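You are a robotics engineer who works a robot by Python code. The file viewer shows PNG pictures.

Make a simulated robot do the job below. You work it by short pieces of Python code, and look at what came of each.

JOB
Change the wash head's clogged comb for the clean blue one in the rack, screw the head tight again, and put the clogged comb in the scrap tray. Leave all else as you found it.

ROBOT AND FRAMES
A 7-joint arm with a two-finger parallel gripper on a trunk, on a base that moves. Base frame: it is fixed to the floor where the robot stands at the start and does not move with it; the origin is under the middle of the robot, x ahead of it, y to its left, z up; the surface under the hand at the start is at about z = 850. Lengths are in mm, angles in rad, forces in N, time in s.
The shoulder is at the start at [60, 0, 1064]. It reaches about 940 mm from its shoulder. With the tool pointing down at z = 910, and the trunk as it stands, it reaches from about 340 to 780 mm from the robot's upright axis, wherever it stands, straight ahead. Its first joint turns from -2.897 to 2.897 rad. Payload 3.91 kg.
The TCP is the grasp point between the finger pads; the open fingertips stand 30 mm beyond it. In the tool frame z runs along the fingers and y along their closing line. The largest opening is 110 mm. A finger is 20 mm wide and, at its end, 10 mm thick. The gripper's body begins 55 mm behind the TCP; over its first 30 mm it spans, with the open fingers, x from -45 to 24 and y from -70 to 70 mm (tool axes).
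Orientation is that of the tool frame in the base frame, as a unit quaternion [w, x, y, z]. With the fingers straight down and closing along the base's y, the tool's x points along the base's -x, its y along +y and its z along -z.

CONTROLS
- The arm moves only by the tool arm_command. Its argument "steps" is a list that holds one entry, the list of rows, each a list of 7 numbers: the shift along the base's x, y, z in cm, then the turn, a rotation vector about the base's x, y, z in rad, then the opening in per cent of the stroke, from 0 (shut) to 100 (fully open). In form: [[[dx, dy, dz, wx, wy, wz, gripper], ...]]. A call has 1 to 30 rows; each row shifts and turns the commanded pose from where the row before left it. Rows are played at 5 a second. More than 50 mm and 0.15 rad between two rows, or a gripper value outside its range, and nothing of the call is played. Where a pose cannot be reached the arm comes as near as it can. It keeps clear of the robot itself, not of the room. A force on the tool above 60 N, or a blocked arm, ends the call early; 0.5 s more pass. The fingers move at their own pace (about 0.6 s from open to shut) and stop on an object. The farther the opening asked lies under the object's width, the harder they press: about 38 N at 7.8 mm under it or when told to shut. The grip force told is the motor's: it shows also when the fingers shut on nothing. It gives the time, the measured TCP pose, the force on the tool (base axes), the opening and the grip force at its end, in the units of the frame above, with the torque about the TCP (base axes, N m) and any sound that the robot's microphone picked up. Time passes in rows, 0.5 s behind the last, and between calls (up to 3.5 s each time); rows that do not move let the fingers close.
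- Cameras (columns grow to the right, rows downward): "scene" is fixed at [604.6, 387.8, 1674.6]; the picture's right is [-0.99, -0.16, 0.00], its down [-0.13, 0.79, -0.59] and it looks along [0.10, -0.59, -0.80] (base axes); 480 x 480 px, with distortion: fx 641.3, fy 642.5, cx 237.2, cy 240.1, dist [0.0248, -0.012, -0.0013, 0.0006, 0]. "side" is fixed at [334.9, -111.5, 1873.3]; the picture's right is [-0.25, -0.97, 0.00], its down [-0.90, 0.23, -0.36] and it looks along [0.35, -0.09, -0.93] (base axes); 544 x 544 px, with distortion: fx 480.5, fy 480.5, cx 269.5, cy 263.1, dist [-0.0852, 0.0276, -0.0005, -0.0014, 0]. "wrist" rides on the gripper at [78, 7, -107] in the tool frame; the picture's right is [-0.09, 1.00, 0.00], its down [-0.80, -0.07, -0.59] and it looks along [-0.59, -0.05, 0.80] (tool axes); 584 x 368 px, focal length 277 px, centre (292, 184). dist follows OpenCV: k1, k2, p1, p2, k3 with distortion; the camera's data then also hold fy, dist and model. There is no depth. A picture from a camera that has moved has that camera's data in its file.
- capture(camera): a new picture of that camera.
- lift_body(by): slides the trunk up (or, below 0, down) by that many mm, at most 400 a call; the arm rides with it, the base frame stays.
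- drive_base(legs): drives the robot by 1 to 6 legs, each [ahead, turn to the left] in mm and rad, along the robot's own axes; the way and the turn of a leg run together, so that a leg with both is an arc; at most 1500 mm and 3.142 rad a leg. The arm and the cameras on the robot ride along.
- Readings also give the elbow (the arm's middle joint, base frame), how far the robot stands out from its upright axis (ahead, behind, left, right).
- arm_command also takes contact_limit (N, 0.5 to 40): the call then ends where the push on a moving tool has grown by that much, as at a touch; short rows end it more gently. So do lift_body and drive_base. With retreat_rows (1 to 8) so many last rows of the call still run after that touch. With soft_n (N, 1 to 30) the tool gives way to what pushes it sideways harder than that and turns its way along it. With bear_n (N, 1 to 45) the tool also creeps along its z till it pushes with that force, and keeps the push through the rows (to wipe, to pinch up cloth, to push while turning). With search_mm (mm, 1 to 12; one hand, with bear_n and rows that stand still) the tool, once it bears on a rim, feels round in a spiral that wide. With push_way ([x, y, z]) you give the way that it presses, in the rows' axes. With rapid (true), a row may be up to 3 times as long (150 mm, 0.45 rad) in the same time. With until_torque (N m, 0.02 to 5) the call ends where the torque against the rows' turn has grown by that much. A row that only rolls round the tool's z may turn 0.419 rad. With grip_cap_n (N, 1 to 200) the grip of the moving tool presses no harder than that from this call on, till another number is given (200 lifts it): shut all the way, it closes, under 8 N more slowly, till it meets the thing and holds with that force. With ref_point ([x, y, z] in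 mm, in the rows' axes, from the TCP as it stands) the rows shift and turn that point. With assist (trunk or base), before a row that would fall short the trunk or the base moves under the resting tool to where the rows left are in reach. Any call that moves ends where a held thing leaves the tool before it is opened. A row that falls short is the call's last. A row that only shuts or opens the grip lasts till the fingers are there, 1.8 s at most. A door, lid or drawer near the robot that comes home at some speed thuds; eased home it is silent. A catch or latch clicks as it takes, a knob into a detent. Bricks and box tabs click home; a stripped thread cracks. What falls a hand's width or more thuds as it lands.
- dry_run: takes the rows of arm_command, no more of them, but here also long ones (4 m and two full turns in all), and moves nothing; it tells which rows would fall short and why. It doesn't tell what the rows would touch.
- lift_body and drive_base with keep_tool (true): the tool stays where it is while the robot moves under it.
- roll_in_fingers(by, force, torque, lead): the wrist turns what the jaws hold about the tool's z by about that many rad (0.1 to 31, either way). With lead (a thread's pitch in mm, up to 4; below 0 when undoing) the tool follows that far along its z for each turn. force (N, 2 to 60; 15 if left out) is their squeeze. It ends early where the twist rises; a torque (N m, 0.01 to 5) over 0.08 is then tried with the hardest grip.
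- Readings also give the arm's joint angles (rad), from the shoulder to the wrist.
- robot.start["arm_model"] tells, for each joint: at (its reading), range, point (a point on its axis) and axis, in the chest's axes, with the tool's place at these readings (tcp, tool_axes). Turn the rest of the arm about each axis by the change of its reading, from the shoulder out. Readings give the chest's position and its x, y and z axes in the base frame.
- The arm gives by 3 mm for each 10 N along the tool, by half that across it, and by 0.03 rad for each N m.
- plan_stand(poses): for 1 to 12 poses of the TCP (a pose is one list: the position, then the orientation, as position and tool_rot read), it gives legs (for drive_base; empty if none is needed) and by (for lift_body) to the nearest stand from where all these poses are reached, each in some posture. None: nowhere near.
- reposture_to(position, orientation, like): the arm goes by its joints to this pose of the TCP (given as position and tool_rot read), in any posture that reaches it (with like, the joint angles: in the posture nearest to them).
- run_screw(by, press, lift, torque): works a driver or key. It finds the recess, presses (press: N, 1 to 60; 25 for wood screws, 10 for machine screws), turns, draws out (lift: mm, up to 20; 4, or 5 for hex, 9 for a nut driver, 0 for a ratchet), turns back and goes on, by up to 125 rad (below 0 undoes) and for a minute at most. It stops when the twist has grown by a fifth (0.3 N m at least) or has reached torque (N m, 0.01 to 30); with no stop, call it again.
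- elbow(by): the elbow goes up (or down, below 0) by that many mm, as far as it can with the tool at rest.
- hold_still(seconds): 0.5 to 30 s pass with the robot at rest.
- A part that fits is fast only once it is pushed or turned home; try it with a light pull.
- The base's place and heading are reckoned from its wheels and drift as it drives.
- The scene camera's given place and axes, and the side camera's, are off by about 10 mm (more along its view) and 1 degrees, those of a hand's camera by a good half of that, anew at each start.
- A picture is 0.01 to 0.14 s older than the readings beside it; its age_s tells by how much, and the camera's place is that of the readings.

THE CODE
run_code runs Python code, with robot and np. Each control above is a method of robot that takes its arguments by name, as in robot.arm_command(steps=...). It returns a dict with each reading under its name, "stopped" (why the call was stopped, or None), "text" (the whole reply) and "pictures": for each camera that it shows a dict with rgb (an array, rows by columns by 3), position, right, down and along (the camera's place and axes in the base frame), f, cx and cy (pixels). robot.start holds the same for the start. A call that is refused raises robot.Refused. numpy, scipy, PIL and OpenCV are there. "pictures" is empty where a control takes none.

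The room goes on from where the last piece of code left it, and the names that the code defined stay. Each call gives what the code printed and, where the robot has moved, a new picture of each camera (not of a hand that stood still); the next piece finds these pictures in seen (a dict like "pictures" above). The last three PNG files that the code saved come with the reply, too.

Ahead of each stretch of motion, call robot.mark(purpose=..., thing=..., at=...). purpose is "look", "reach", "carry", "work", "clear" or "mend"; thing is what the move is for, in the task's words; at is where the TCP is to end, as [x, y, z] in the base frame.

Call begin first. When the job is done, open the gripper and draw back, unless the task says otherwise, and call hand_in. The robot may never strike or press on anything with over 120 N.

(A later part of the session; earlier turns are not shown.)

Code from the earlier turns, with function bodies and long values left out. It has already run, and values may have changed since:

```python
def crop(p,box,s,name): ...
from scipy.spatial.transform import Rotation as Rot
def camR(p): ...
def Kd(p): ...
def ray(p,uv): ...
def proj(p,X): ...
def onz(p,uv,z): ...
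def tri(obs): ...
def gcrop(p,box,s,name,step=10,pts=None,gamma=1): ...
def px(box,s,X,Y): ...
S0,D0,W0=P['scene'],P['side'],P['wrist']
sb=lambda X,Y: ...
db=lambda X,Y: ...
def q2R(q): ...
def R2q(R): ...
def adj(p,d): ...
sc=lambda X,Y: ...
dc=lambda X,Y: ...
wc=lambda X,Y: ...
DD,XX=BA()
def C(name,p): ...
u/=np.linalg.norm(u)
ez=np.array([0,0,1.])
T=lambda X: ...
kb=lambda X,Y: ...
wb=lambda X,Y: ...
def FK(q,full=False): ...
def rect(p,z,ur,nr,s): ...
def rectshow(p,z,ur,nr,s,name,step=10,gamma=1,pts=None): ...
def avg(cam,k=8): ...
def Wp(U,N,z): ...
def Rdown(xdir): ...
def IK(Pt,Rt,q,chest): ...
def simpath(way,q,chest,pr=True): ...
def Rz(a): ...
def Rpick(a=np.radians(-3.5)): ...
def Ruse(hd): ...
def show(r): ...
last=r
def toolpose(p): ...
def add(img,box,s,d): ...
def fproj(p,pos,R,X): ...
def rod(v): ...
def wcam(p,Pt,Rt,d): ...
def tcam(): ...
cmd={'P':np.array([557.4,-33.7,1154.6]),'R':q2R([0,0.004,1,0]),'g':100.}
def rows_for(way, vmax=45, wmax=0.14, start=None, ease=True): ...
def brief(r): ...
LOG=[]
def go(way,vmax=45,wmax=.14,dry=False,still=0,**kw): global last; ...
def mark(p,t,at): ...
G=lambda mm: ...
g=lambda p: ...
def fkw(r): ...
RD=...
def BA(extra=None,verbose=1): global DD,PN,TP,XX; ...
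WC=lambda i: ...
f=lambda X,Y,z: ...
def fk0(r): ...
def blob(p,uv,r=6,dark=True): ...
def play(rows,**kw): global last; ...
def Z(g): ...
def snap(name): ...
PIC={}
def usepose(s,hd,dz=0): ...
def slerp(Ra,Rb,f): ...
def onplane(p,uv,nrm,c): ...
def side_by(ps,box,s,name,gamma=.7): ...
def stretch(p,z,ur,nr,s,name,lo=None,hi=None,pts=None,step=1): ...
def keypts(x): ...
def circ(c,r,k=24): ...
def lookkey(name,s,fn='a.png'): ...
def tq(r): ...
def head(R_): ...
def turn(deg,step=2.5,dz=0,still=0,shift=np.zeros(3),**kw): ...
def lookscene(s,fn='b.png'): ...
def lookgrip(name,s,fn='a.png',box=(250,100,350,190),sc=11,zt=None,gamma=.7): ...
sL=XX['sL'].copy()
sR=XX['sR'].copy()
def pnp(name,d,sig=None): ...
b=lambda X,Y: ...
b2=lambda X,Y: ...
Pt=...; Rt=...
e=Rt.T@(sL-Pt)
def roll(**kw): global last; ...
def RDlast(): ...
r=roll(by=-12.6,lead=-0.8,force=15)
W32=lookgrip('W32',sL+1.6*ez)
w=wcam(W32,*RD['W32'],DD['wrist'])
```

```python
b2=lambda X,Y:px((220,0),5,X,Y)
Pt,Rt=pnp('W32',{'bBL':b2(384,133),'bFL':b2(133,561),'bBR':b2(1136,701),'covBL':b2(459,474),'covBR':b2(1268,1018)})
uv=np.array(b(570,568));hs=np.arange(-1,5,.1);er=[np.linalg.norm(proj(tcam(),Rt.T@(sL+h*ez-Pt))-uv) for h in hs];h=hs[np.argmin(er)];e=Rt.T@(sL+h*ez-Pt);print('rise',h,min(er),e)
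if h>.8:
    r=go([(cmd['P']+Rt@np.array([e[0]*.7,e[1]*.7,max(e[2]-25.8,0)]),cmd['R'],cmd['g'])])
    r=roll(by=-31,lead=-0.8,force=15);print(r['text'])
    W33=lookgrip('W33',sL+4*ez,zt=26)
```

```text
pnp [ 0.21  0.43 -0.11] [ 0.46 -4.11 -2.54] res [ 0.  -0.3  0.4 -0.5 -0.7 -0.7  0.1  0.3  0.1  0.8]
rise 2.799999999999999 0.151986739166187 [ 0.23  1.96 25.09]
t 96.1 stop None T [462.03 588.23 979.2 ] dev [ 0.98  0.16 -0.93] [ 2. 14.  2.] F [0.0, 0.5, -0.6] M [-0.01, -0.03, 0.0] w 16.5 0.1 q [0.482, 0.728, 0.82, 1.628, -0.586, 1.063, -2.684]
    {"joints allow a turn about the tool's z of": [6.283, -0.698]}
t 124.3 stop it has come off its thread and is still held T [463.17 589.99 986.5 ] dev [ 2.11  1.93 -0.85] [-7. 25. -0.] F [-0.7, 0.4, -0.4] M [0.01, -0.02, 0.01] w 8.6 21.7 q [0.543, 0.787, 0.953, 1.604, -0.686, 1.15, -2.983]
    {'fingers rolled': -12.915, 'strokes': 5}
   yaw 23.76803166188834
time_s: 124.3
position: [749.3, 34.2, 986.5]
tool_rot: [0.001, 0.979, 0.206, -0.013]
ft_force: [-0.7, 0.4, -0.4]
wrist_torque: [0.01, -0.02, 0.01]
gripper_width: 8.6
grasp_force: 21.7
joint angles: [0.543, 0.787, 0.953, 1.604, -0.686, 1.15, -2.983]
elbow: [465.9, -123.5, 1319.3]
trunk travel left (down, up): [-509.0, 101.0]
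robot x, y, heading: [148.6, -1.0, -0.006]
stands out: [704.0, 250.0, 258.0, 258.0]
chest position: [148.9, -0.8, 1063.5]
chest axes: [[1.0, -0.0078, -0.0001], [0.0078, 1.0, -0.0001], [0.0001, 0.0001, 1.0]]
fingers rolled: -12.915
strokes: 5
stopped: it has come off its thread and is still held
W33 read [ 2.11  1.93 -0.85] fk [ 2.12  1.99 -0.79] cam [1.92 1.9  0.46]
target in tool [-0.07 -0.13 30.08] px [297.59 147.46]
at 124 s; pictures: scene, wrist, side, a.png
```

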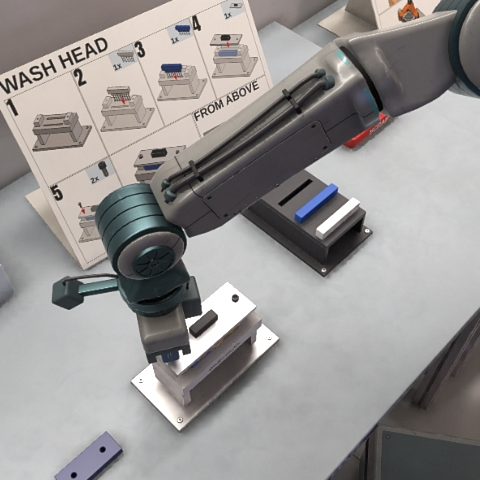

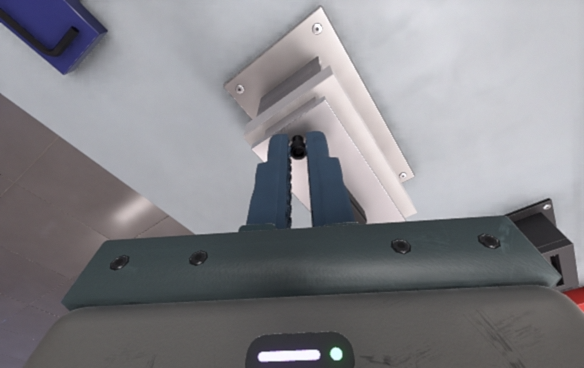

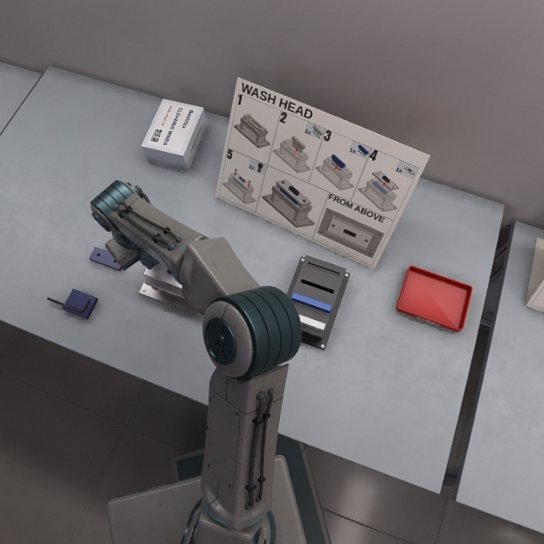

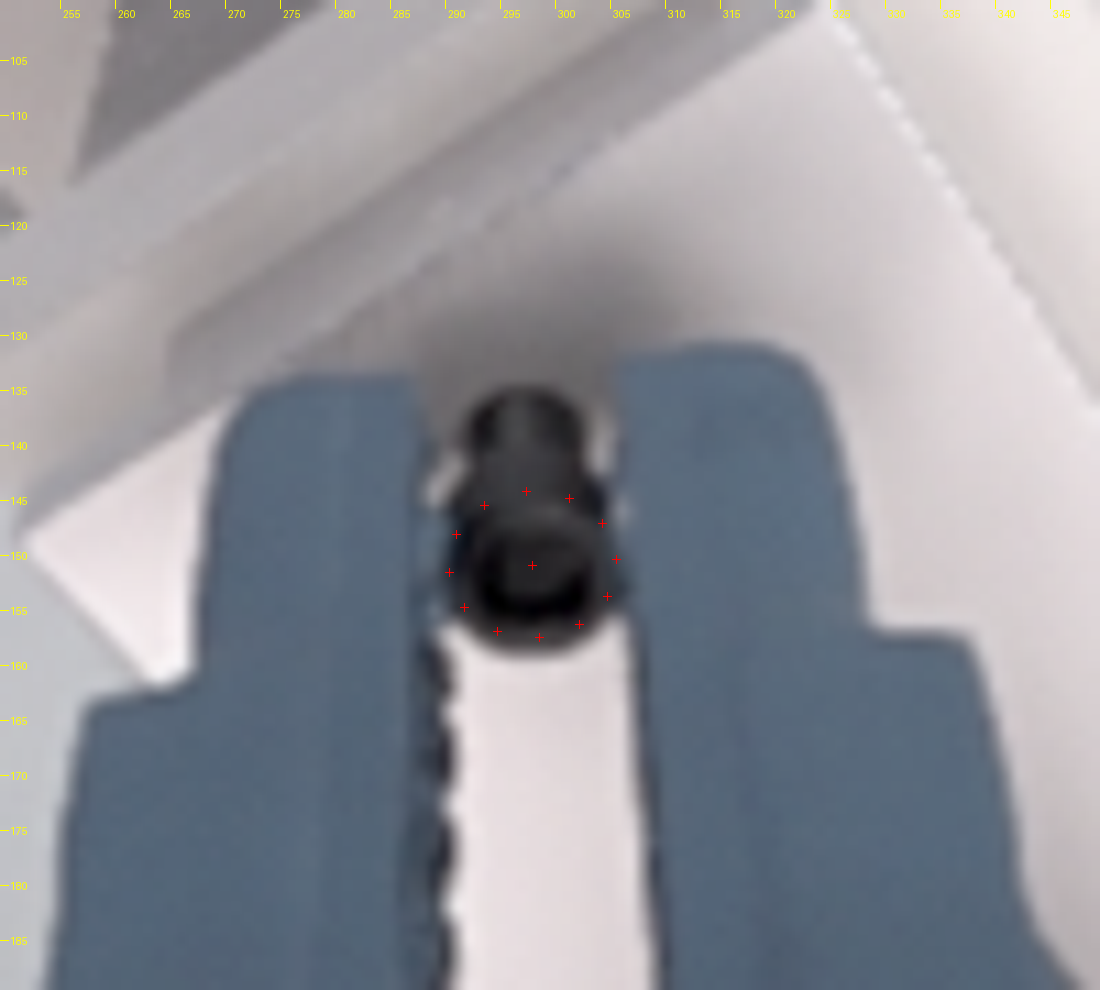

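```python
def resync(name=None):
    cmd.update(P=RDlast(),R=Rot.from_matrix([q2R(last['tool_rot']),fk0(last)[1]]).mean().as_matrix())
resync();cmd['g']=0
Yaw=lambda d:Rdown(Rz(np.radians(d))[:,0])
hL=XX['holeL'].copy();hR=XX['holeR'].copy()
Rh=Yaw(-80);Rc=cmd['R']
mark('carry','left screw to the holder',hL+31*ez)
way=[(cmd['P']+14*ez,Rc,0,7),(cmd['P']+18*ez+25*u,slerp(Rc,Rh,.12),0),(hL+120*ez-60*u,slerp(Rc,Rh,.6),0),(hL+52*ez,Rh,0)]
r=go(way,vmax=30,wmax=.145,grip_cap_n=22)
W34=lookgrip('W34',hL,zt=26)
S34=avg('scene',3);c=proj(C('scene',S34),RD['W34'][0]-35*ez).astype(int);print(c)
gcrop(S34,(20,400,130,480),10,'b.png',5)
gcrop(W34,(150,0,450,200),4,'c.png',10,pts=proj(wcam(W34,*RD['W34'],DD['wrist']),[XX[k] for k in('holeL','holeR','hBLt','hFLt')]),gamma=.7)
```

```text
t 127.9 stop None T [629.01 591.16 914.2 ] dev [0.49 1.12 0.74] [-0.  3. -0.] F [0.2, 0.2, -0.3] M [-0.02, -0.05, 0.01] w 8.6 21.2 q [-0.012, 1.019, 0.524, 1.098, -0.487, 1.141, -1.23]
    {"joints allow a turn about the tool's z of": [4.887, -1.92]}
W34 read [0.49 1.12 0.74] fk [0.2  0.76 1.28] cam [0.83 1.28 1.12]
target in tool [-0.39  0.82 53.01] px [298.5  130.12]
[ 69 469]
at 128 s; pictures: scene, wrist, side, a.png, b.png, c.png
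```

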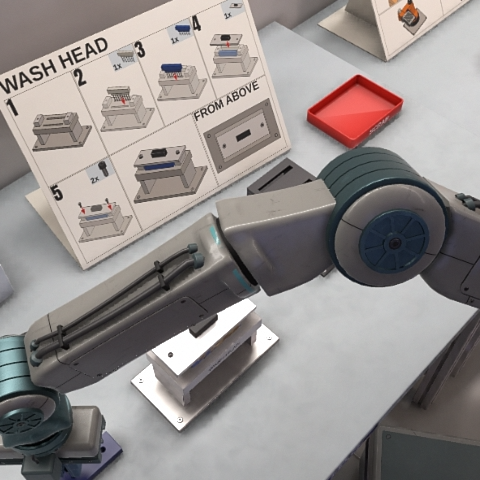

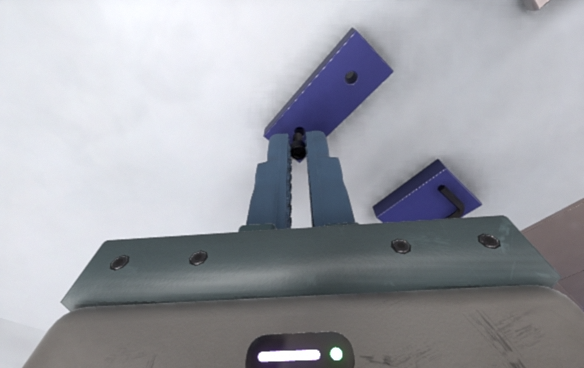

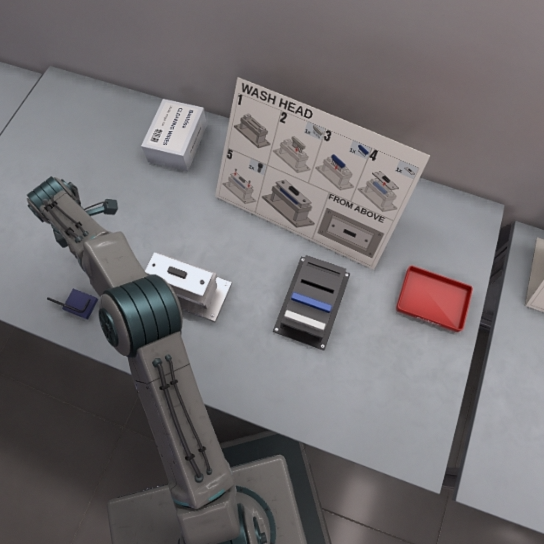

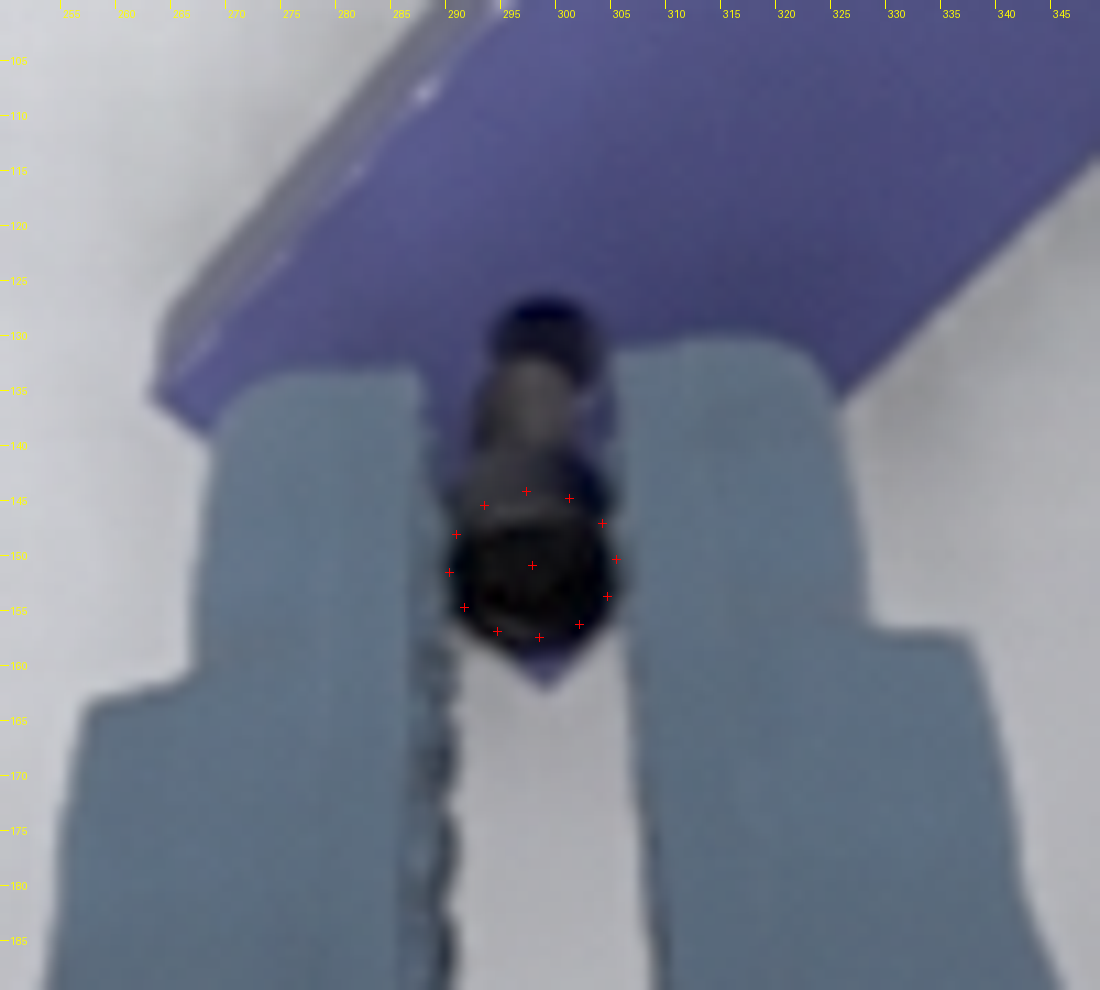

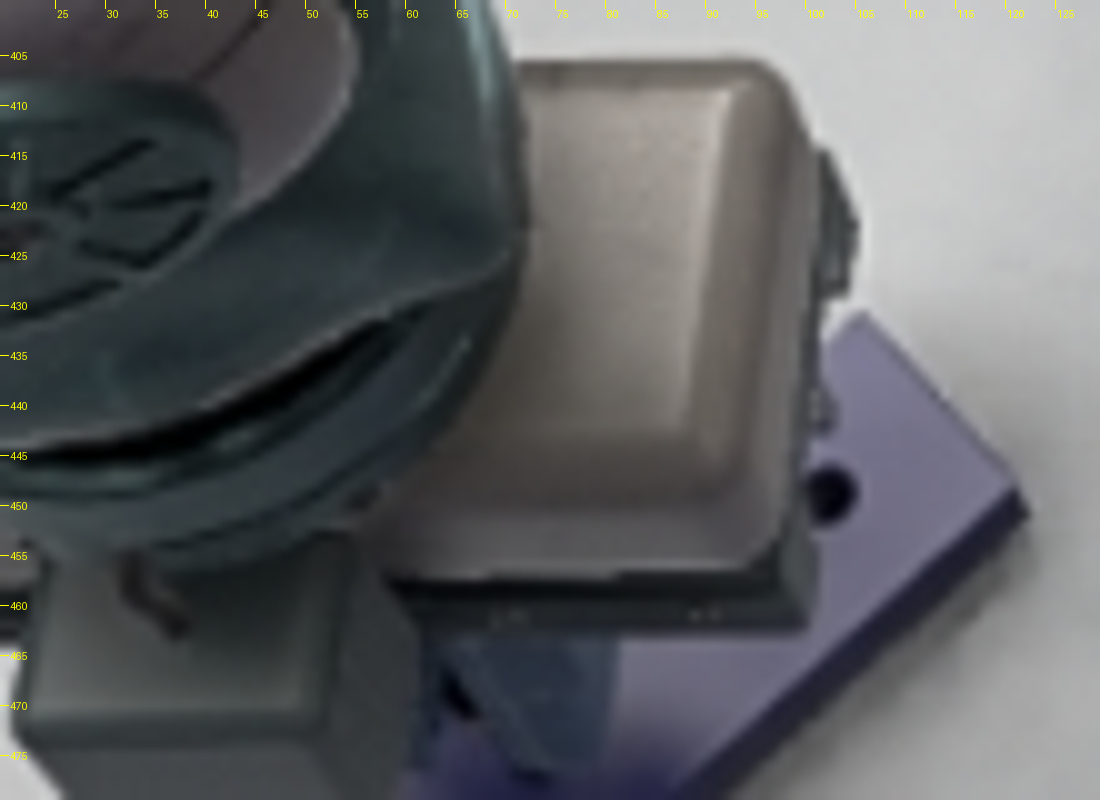

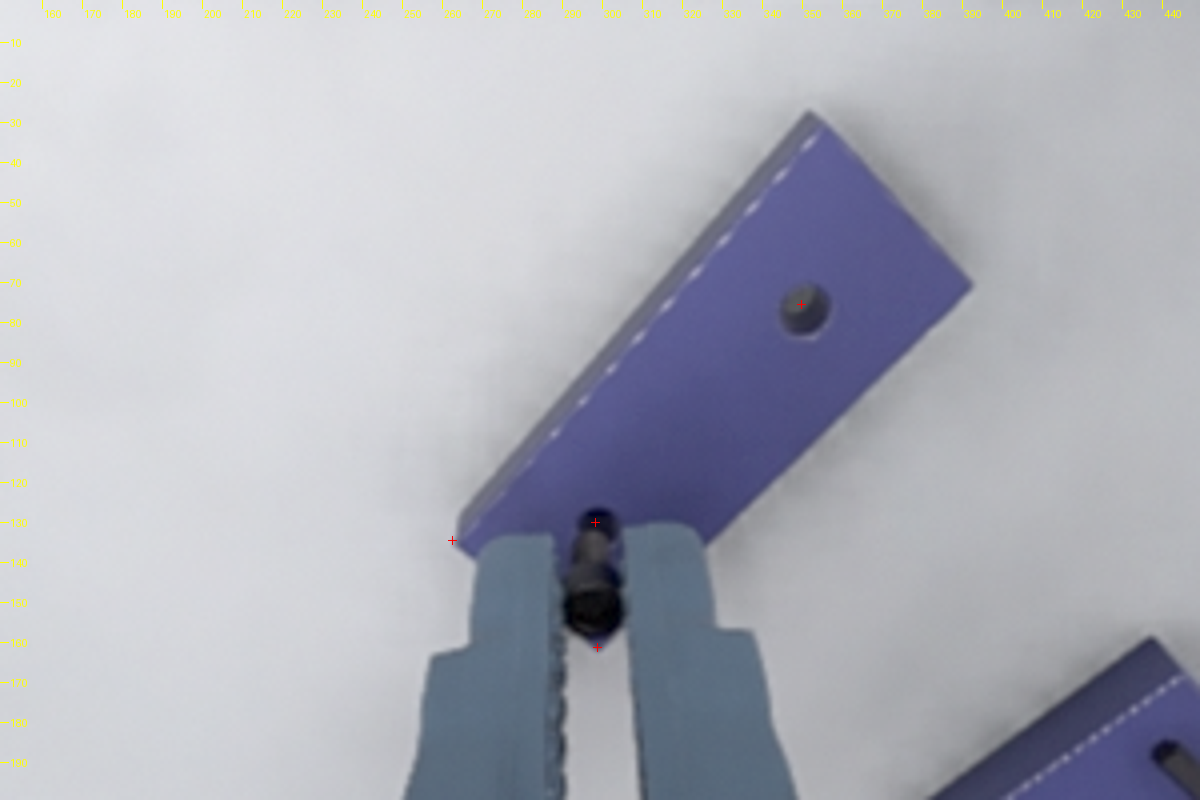

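```python
b2=lambda X,Y:px((150,0),4,X,Y)
Pt,Rt=pnp('W34',{'holeL':b(546,343),'holeR':b2(805,310),'hBLt':b(146,397),'hFLt':b(546,694)})
e=Rt.T@(hL-Pt);print(e)
P1=cmd['P']+Rt@np.array([e[0]+.5,e[1],0])
r=go([(P1-4*ez,cmd['R'],0,3),(P1-21*ez,cmd['R'],0,2.5)],contact_limit=3)
W35=lookgrip('W35',hL,zt=26)
```

```text
pnp [-0.09  0.43 -0.77] [ 0.12 -0.18  1.17] res [-0.2  0.5 -0.3 -0.3  0.3 -0.   0.2 -0.2]
[-0.75  1.06 52.23]
t 130.5 stop stopped in row 10: the force on the tool changed by as much as was asked; the commanded pose now lies on the row's line, as far along as the tool got T [628.31 588.46 894.1 ] dev [0. 0. 0.] [0. 0. 0.] F [0.1, 0.0, 1.0] M [0.01, 0.01, -0.03] w 8.6 21.7 q [-0.016, 1.038, 0.515, 1.117, -0.494, 1.103, -1.222]
    {"joints allow a turn about the tool's z of": [4.887, -1.92], 'stopped in row 10': "the force on the tool changed by as much as was asked; the commanded pose now lies on the row's line, as far along as the tool got"}
W35 read [0. 0. 0.] fk [ 0.7  -0.44  1.65] cam [-0.66 -0.11  1.96]
target in tool [ 1.41 -1.21 33.46] px [295.42 142.48]
at 130 s; pictures: scene, wrist, side, a.png
```

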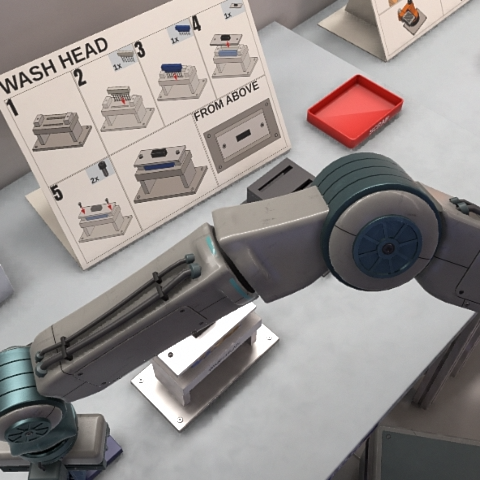

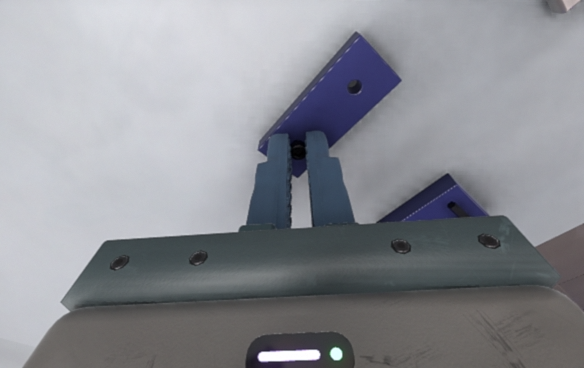

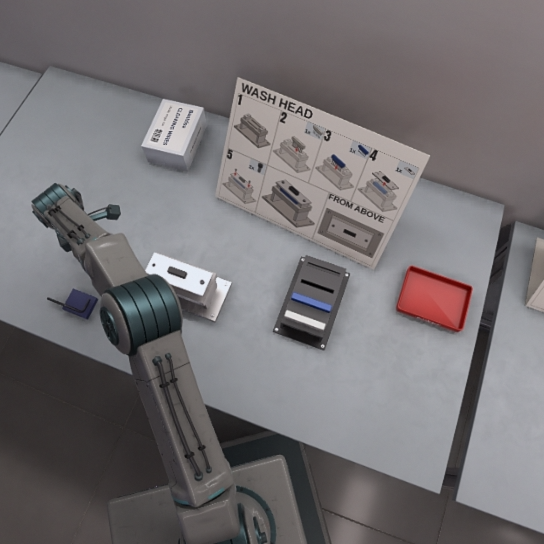

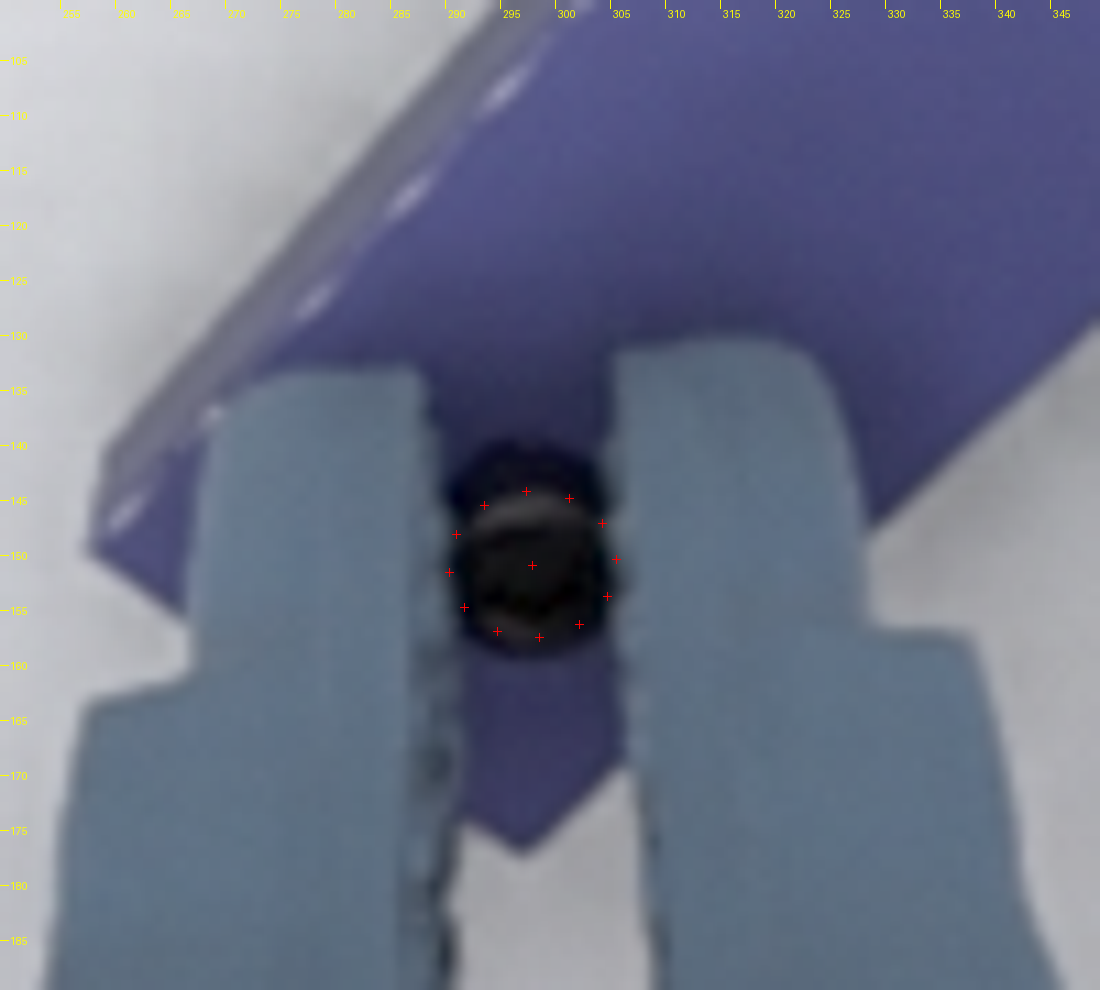

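```python
HOLDL=dict(cmd)
mark('clear','left screw',cmd['P']+15*ez)
r=play([Z(G(17))]);W36=snap('W36')
Rs_=Yaw(-200);Rc=cmd['R']
mark('reach','right screw',sR+26*ez)
way=[(cmd['P']+14*ez,Rc,G(17),14),(Wp(570,590,985),slerp(Rc,Rs_,.3),G(17)),(Wp(480,590,1015),slerp(Rc,Rs_,.6),G(17)),(Wp(365,589,1008),slerp(Rc,Rs_,.95),G(17)),(sR+36*ez,Rs_,G(17),15)]
r=go(way,vmax=40,wmax=.148)
W37=lookgrip('W37',sR)
def overview(name,fn='b.png',box=(40,0,560,230),s=2.75,keys=None,gamma=1):
    p=PIC[name];gcrop(p,box,s,fn,20,pts=proj(wcam(p,*RD[name],DD['wrist']),[XX[k] for k in (keys or XX)]),gamma=gamma)
overview('W37',keys=['covFL','covFR','covBR','bFR','bBR','rFL','rFR','sR'])
```

```text
t 131.1 stop None T [627.59 588.49 894.7 ] dev [-0.72  0.02  0.6 ] [0. 0. 0.] F [-0.2, 0.5, -0.8] M [0.0, 0.01, -0.02] w 17.2 0.0 q [-0.012, 1.037, 0.513, 1.122, -0.494, 1.1, -1.222]
    {'mean force': [-0.03, -0.14, 0.57], "joints allow a turn about the tool's z of": [4.887, -1.92]}
W36 read [-0.72  0.02  0.6 ] fk [-1.85  1.12  0.54] cam [-1.75 -0.54  1.83]
t 135.1 stop None T [347.89 588.74 989.  ] dev [-2.23 -0.26  0.95] [-6.  1. -5.] F [-0.2, 0.5, 0.2] M [0.0, -0.01, -0.04] w 17.2 0.1 q [0.173, 0.422, 0.075, 1.868, -0.047, 0.855, 0.274]
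    {"joints allow a turn about the tool's z of": [3.665, -4.189]}
W37 read [-2.23 -0.26  0.95] fk [-1.5   1.1   0.69] cam [0.25 2.32 0.54]
target in tool [-0.06  2.11 36.81] px [301.19 141.55]
at 135 s; pictures: scene, wrist, side, a.png, b.png
```

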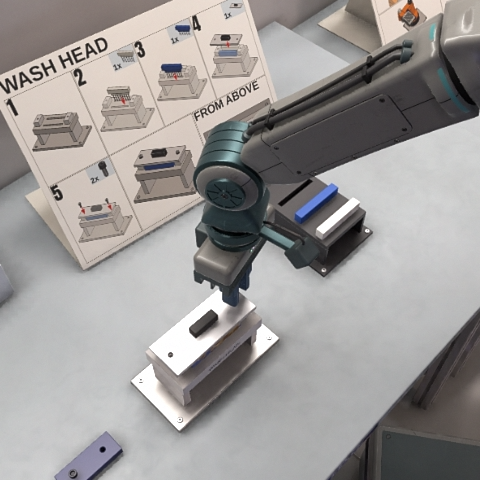

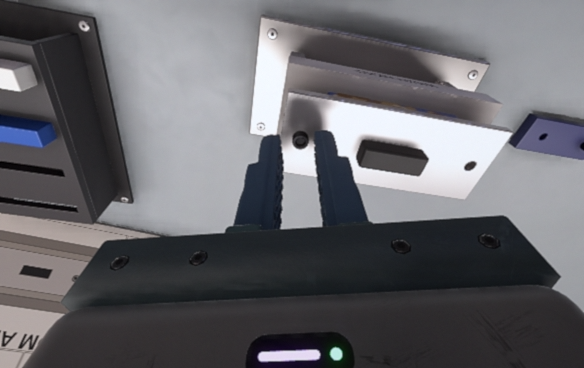

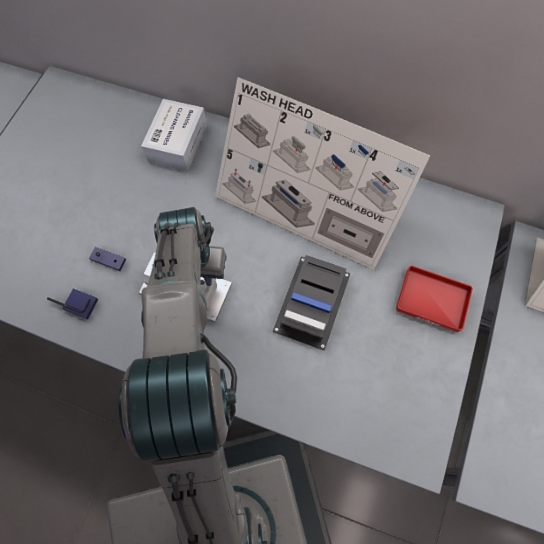

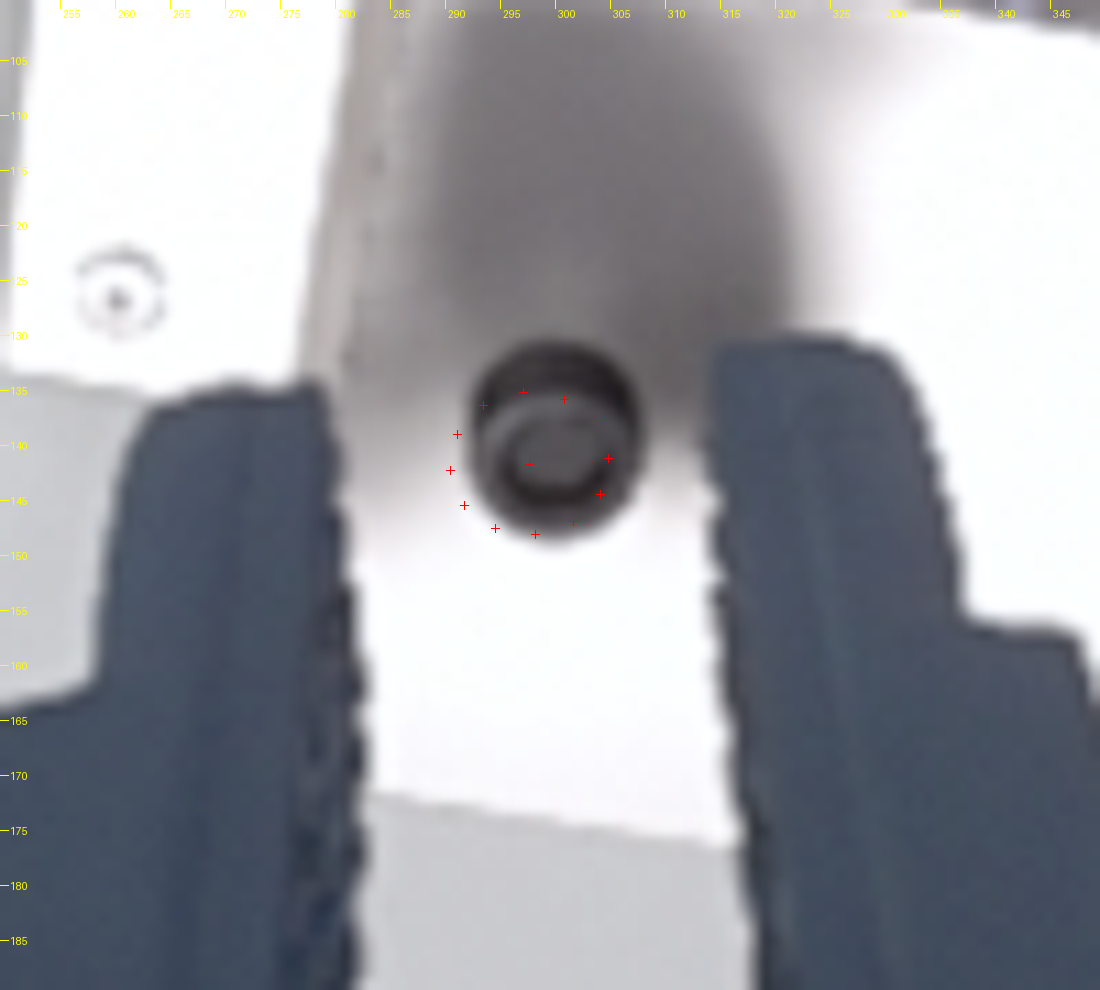

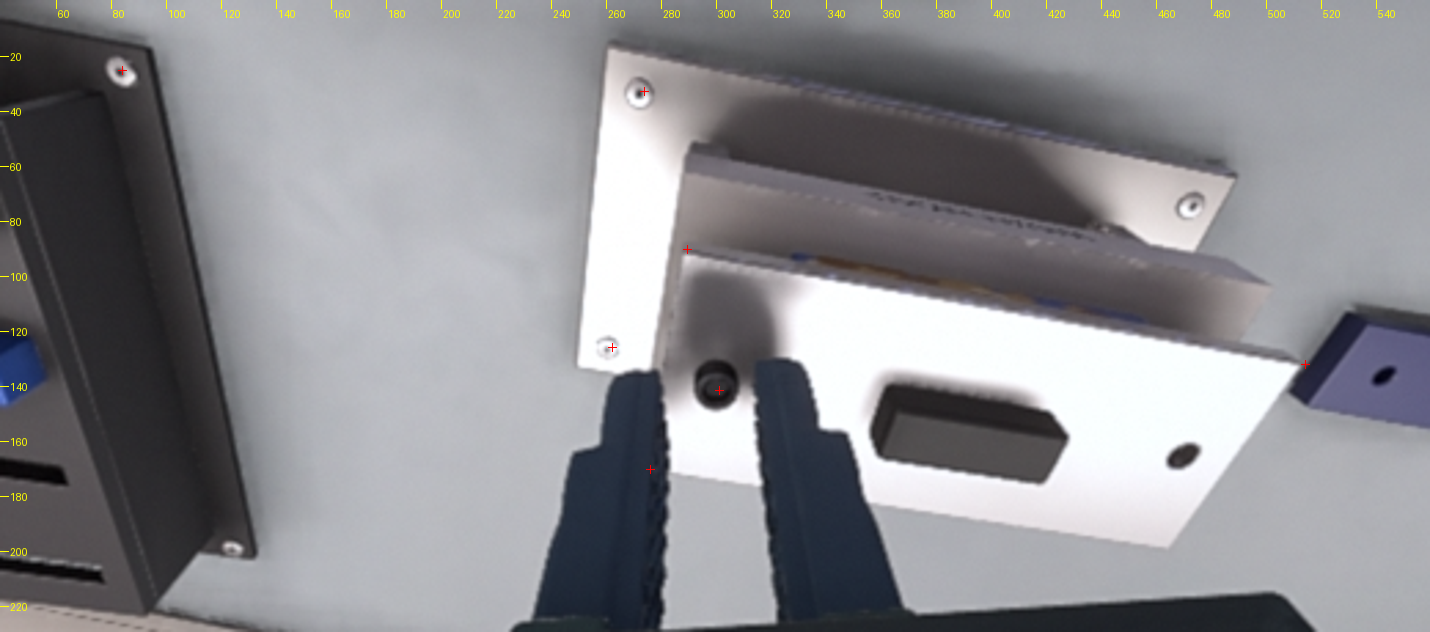

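```python
b2=lambda X,Y:px((40,0),2.75,X,Y)
Pt,Rt=pnp('W37',{'sR':b(557,467),'bBR':b(118,299),'bFR':b2(639,94),'bFL':b2(1192,206),'rFL':b2(120,72),'rBL':b2(231,550),'covBL':b2(1169,548)})
e=Rt.T@(sR-Pt);print(e)
r=go([(cmd['P']+Rt@np.array([e[0],e[1]*.8,e[2]-26.0]),cmd['R'],G(15),5)])
W38=lookgrip('W38',sR,zt=26)
```

```text
pnp [ 0.78 -0.18 -0.18] [ 2.68  0.94 -0.04] res [-0.4 -0.1  0.8 -0.5  0.5 -0.5 -0.7 -0.  -0.5 -0.   0.8  0.4 -0.   0.8]
[-0.1   1.23 36.64]
t 136.2 stop None T [349.64 590.68 978.3 ] dev [-1.41  1.85  0.89] [-6.  1. -5.] F [-0.2, 0.4, 0.5] M [0.0, 0.01, -0.01] w 14.3 0.1 q [0.171, 0.442, 0.075, 1.873, -0.049, 0.831, 0.276]
    {"joints allow a turn about the tool's z of": [3.665, -4.189]}
W38 read [-1.41  1.85  0.89] fk [-0.98  1.9   0.34] cam [-0.05  2.24  1.78]
target in tool [ 1.56  0.83 25.97] px [299.22 148.4 ]
at 136 s; pictures: scene, wrist, side, a.png
```

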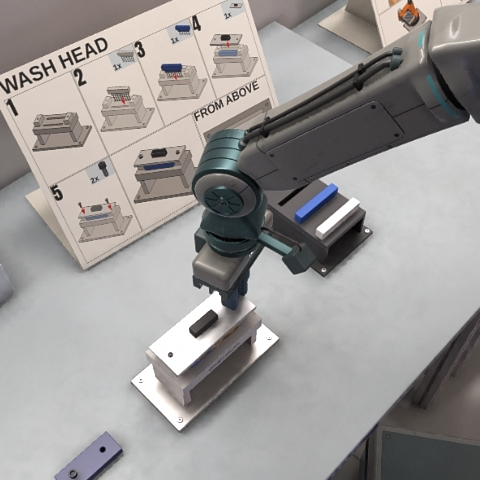

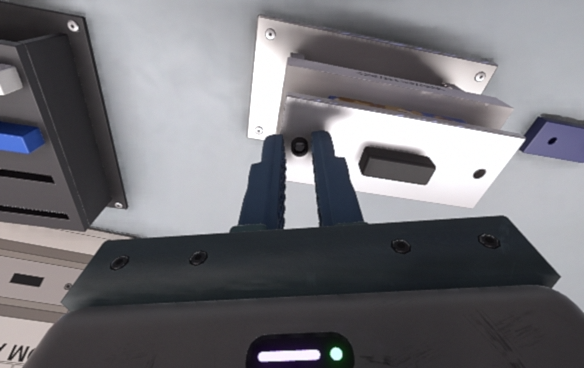

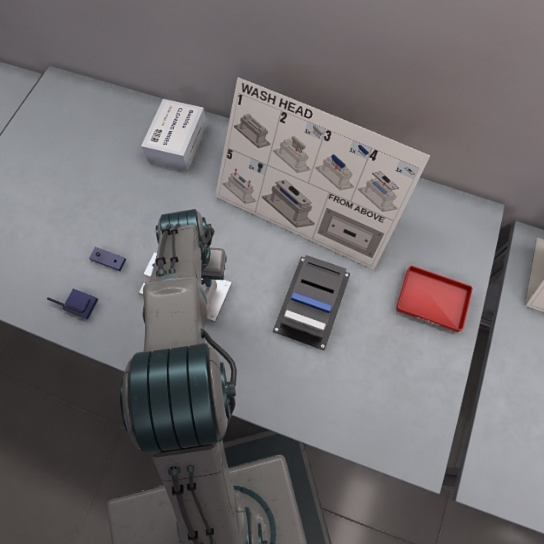

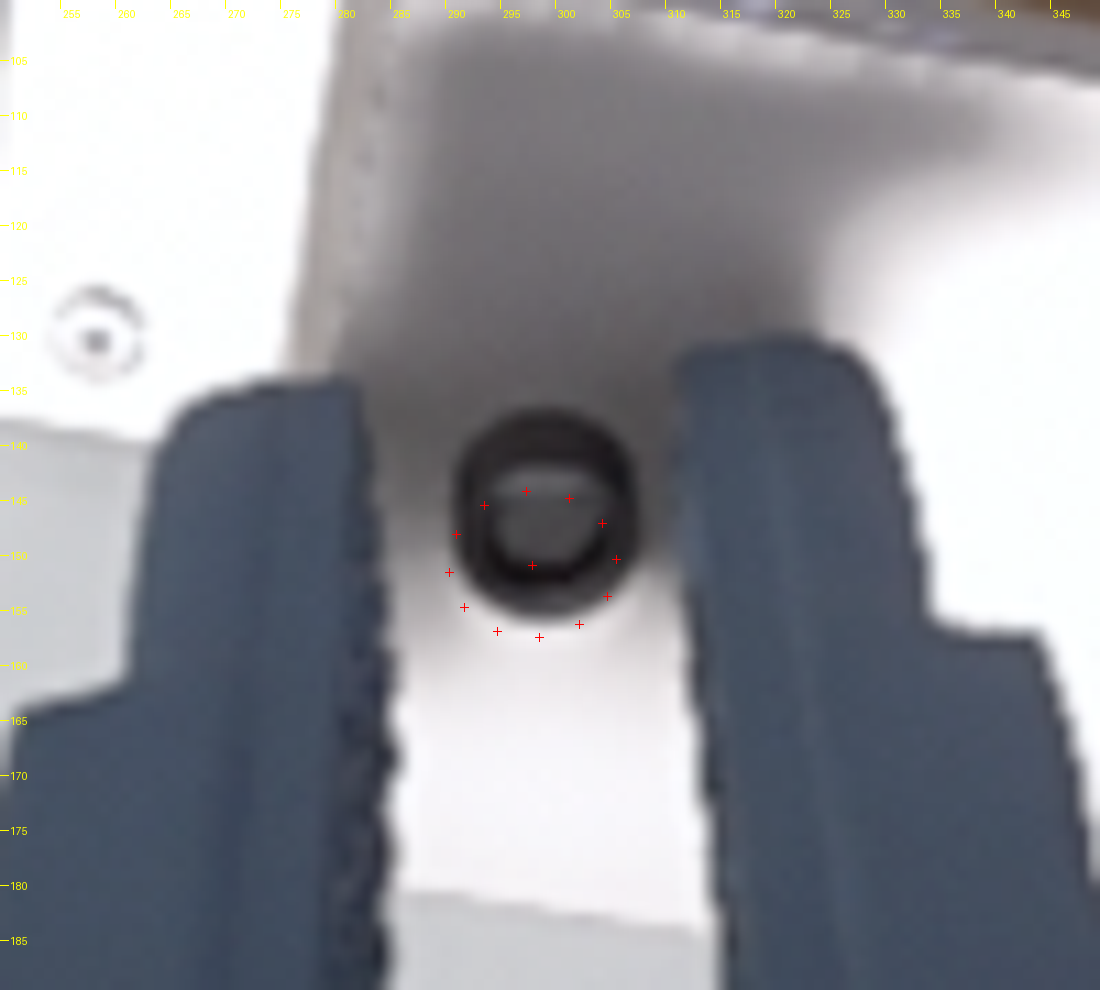

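```python
mark('work','right screw: spin it out',sR+30*ez)
r=go([(cmd['P']+cmd['R']@np.array([.9,.5,0]),cmd['R'],cmd['g'])])
r=roll(by=-31,lead=-0.8,force=15)
W39=lookgrip('W39',sR+4*ez,zt=26)
```

```text
t 136.8 stop None T [350.41 589.52 978.7 ] dev [-0.89  1.69  1.29] [-4. -1. -5.] F [-0.4, -0.3, -0.6] M [-0.02, 0.01, 0.01] w 14.3 0.0 q [0.168, 0.438, 0.075, 1.878, -0.049, 0.829, 0.279]
    {"joints allow a turn about the tool's z of": [3.665, -4.189]}
t 186.7 stop it has come off its thread and is still held T [350.07 587.67 986.7 ] dev [-1.22 -0.16  1.09] [-11.   2.   0.] F [-0.1, -0.4, 0.7] M [0.0, -0.01, -0.03] w 8.0 20.9 q [0.941, 0.749, 1.176, 1.876, -0.805, 1.087, -2.962]
    {'fingers rolled': -25.831, 'strokes': 9}
   yaw 21.561724494198092
W39 read [-1.22 -0.16  1.09] fk [-1.1   0.6   1.04] cam [-1.58  0.29  1.72]
target in tool [ 0.65  0.49 30.63] px [298.57 145.81]
at 187 s; pictures: scene, wrist, side, a.png
```

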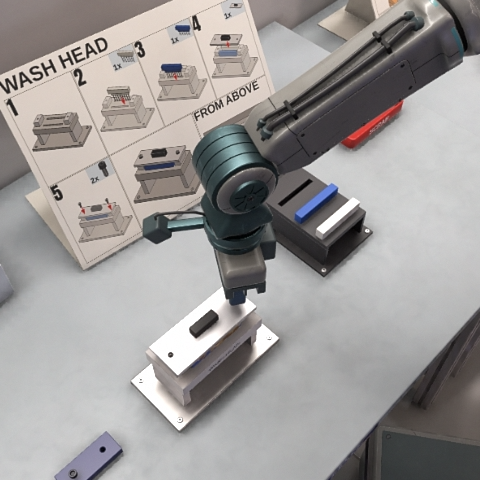

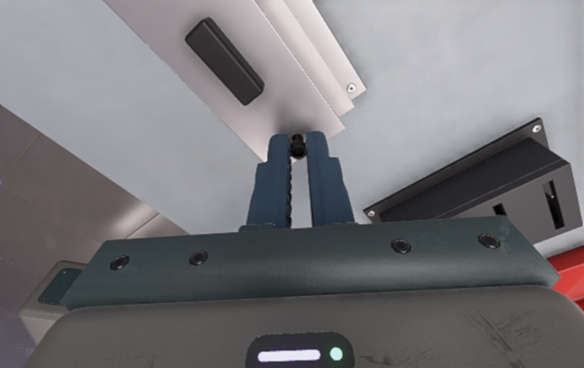

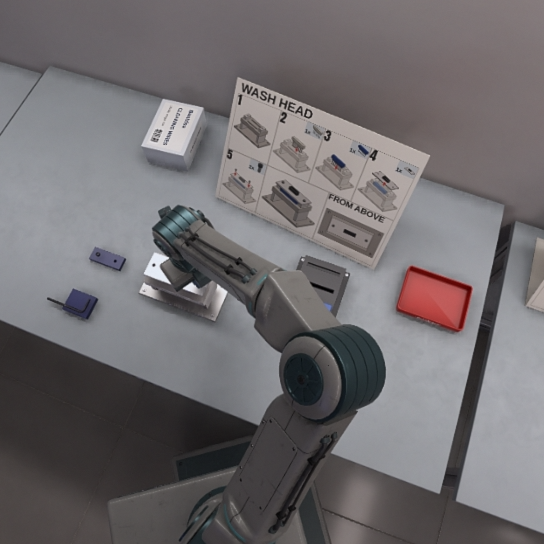

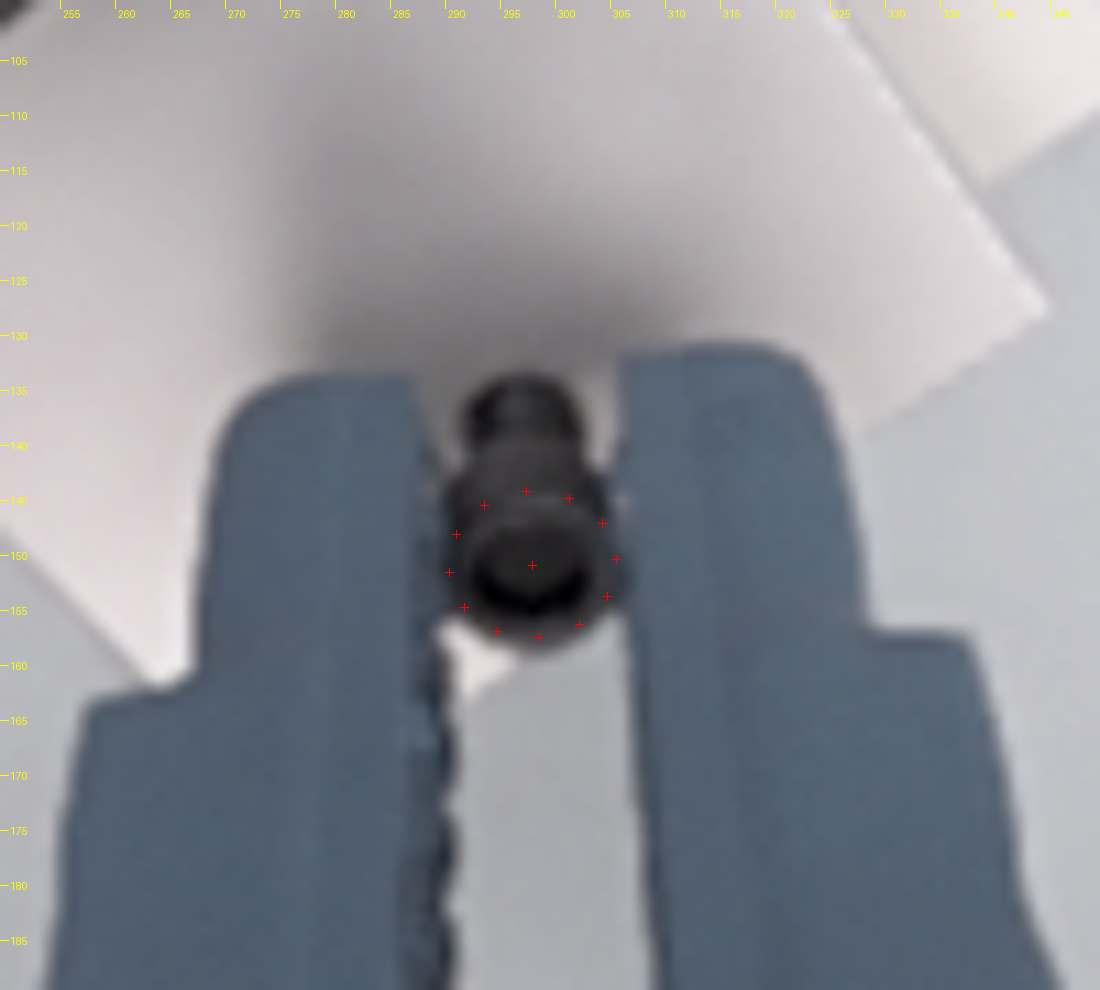

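```python
resync();cmd['g']=0
Rh=Rdown(-u);Rc=cmd['R']
mark('carry','right screw to the holder',hR+33*ez)
way=[(cmd['P']+14*ez,Rc,0,7),(cmd['P']+32*ez+15*u,slerp(Rc,Rh,.1),0),(Wp(500,590,1015),slerp(Rc,Rh,.52),0),(hR+110*ez-20*u,slerp(Rc,Rh,.8),0),(hR+51*ez,Rh,0)]
r=go(way,vmax=32,wmax=.148)
W40=lookgrip('W40',hR,zt=26)
overview('W40',keys=['holeL','holeR','hBLt','hFLt','kBRt','kBLt'],gamma=.7)
```

```text
t 191.3 stop None T [585.16 591.87 912.1 ] dev [ 0.57  1.86 -0.2 ] [0. 0. 1.] F [0.3, -0.6, 0.2] M [-0.02, -0.03, 0.05] w 8.0 21.6 q [0.061, 0.93, 0.504, 1.283, -0.464, 1.044, -0.456]
    {"joints allow a turn about the tool's z of": [4.189, -2.793]}
W40 read [ 0.57  1.86 -0.2 ] fk [1.07 1.9  0.63] cam [1.8  2.11 1.66]
target in tool [ 0.8   1.86 51.22] px [300.07 129.51]
at 191 s; pictures: scene, wrist, side, a.png, b.png
```

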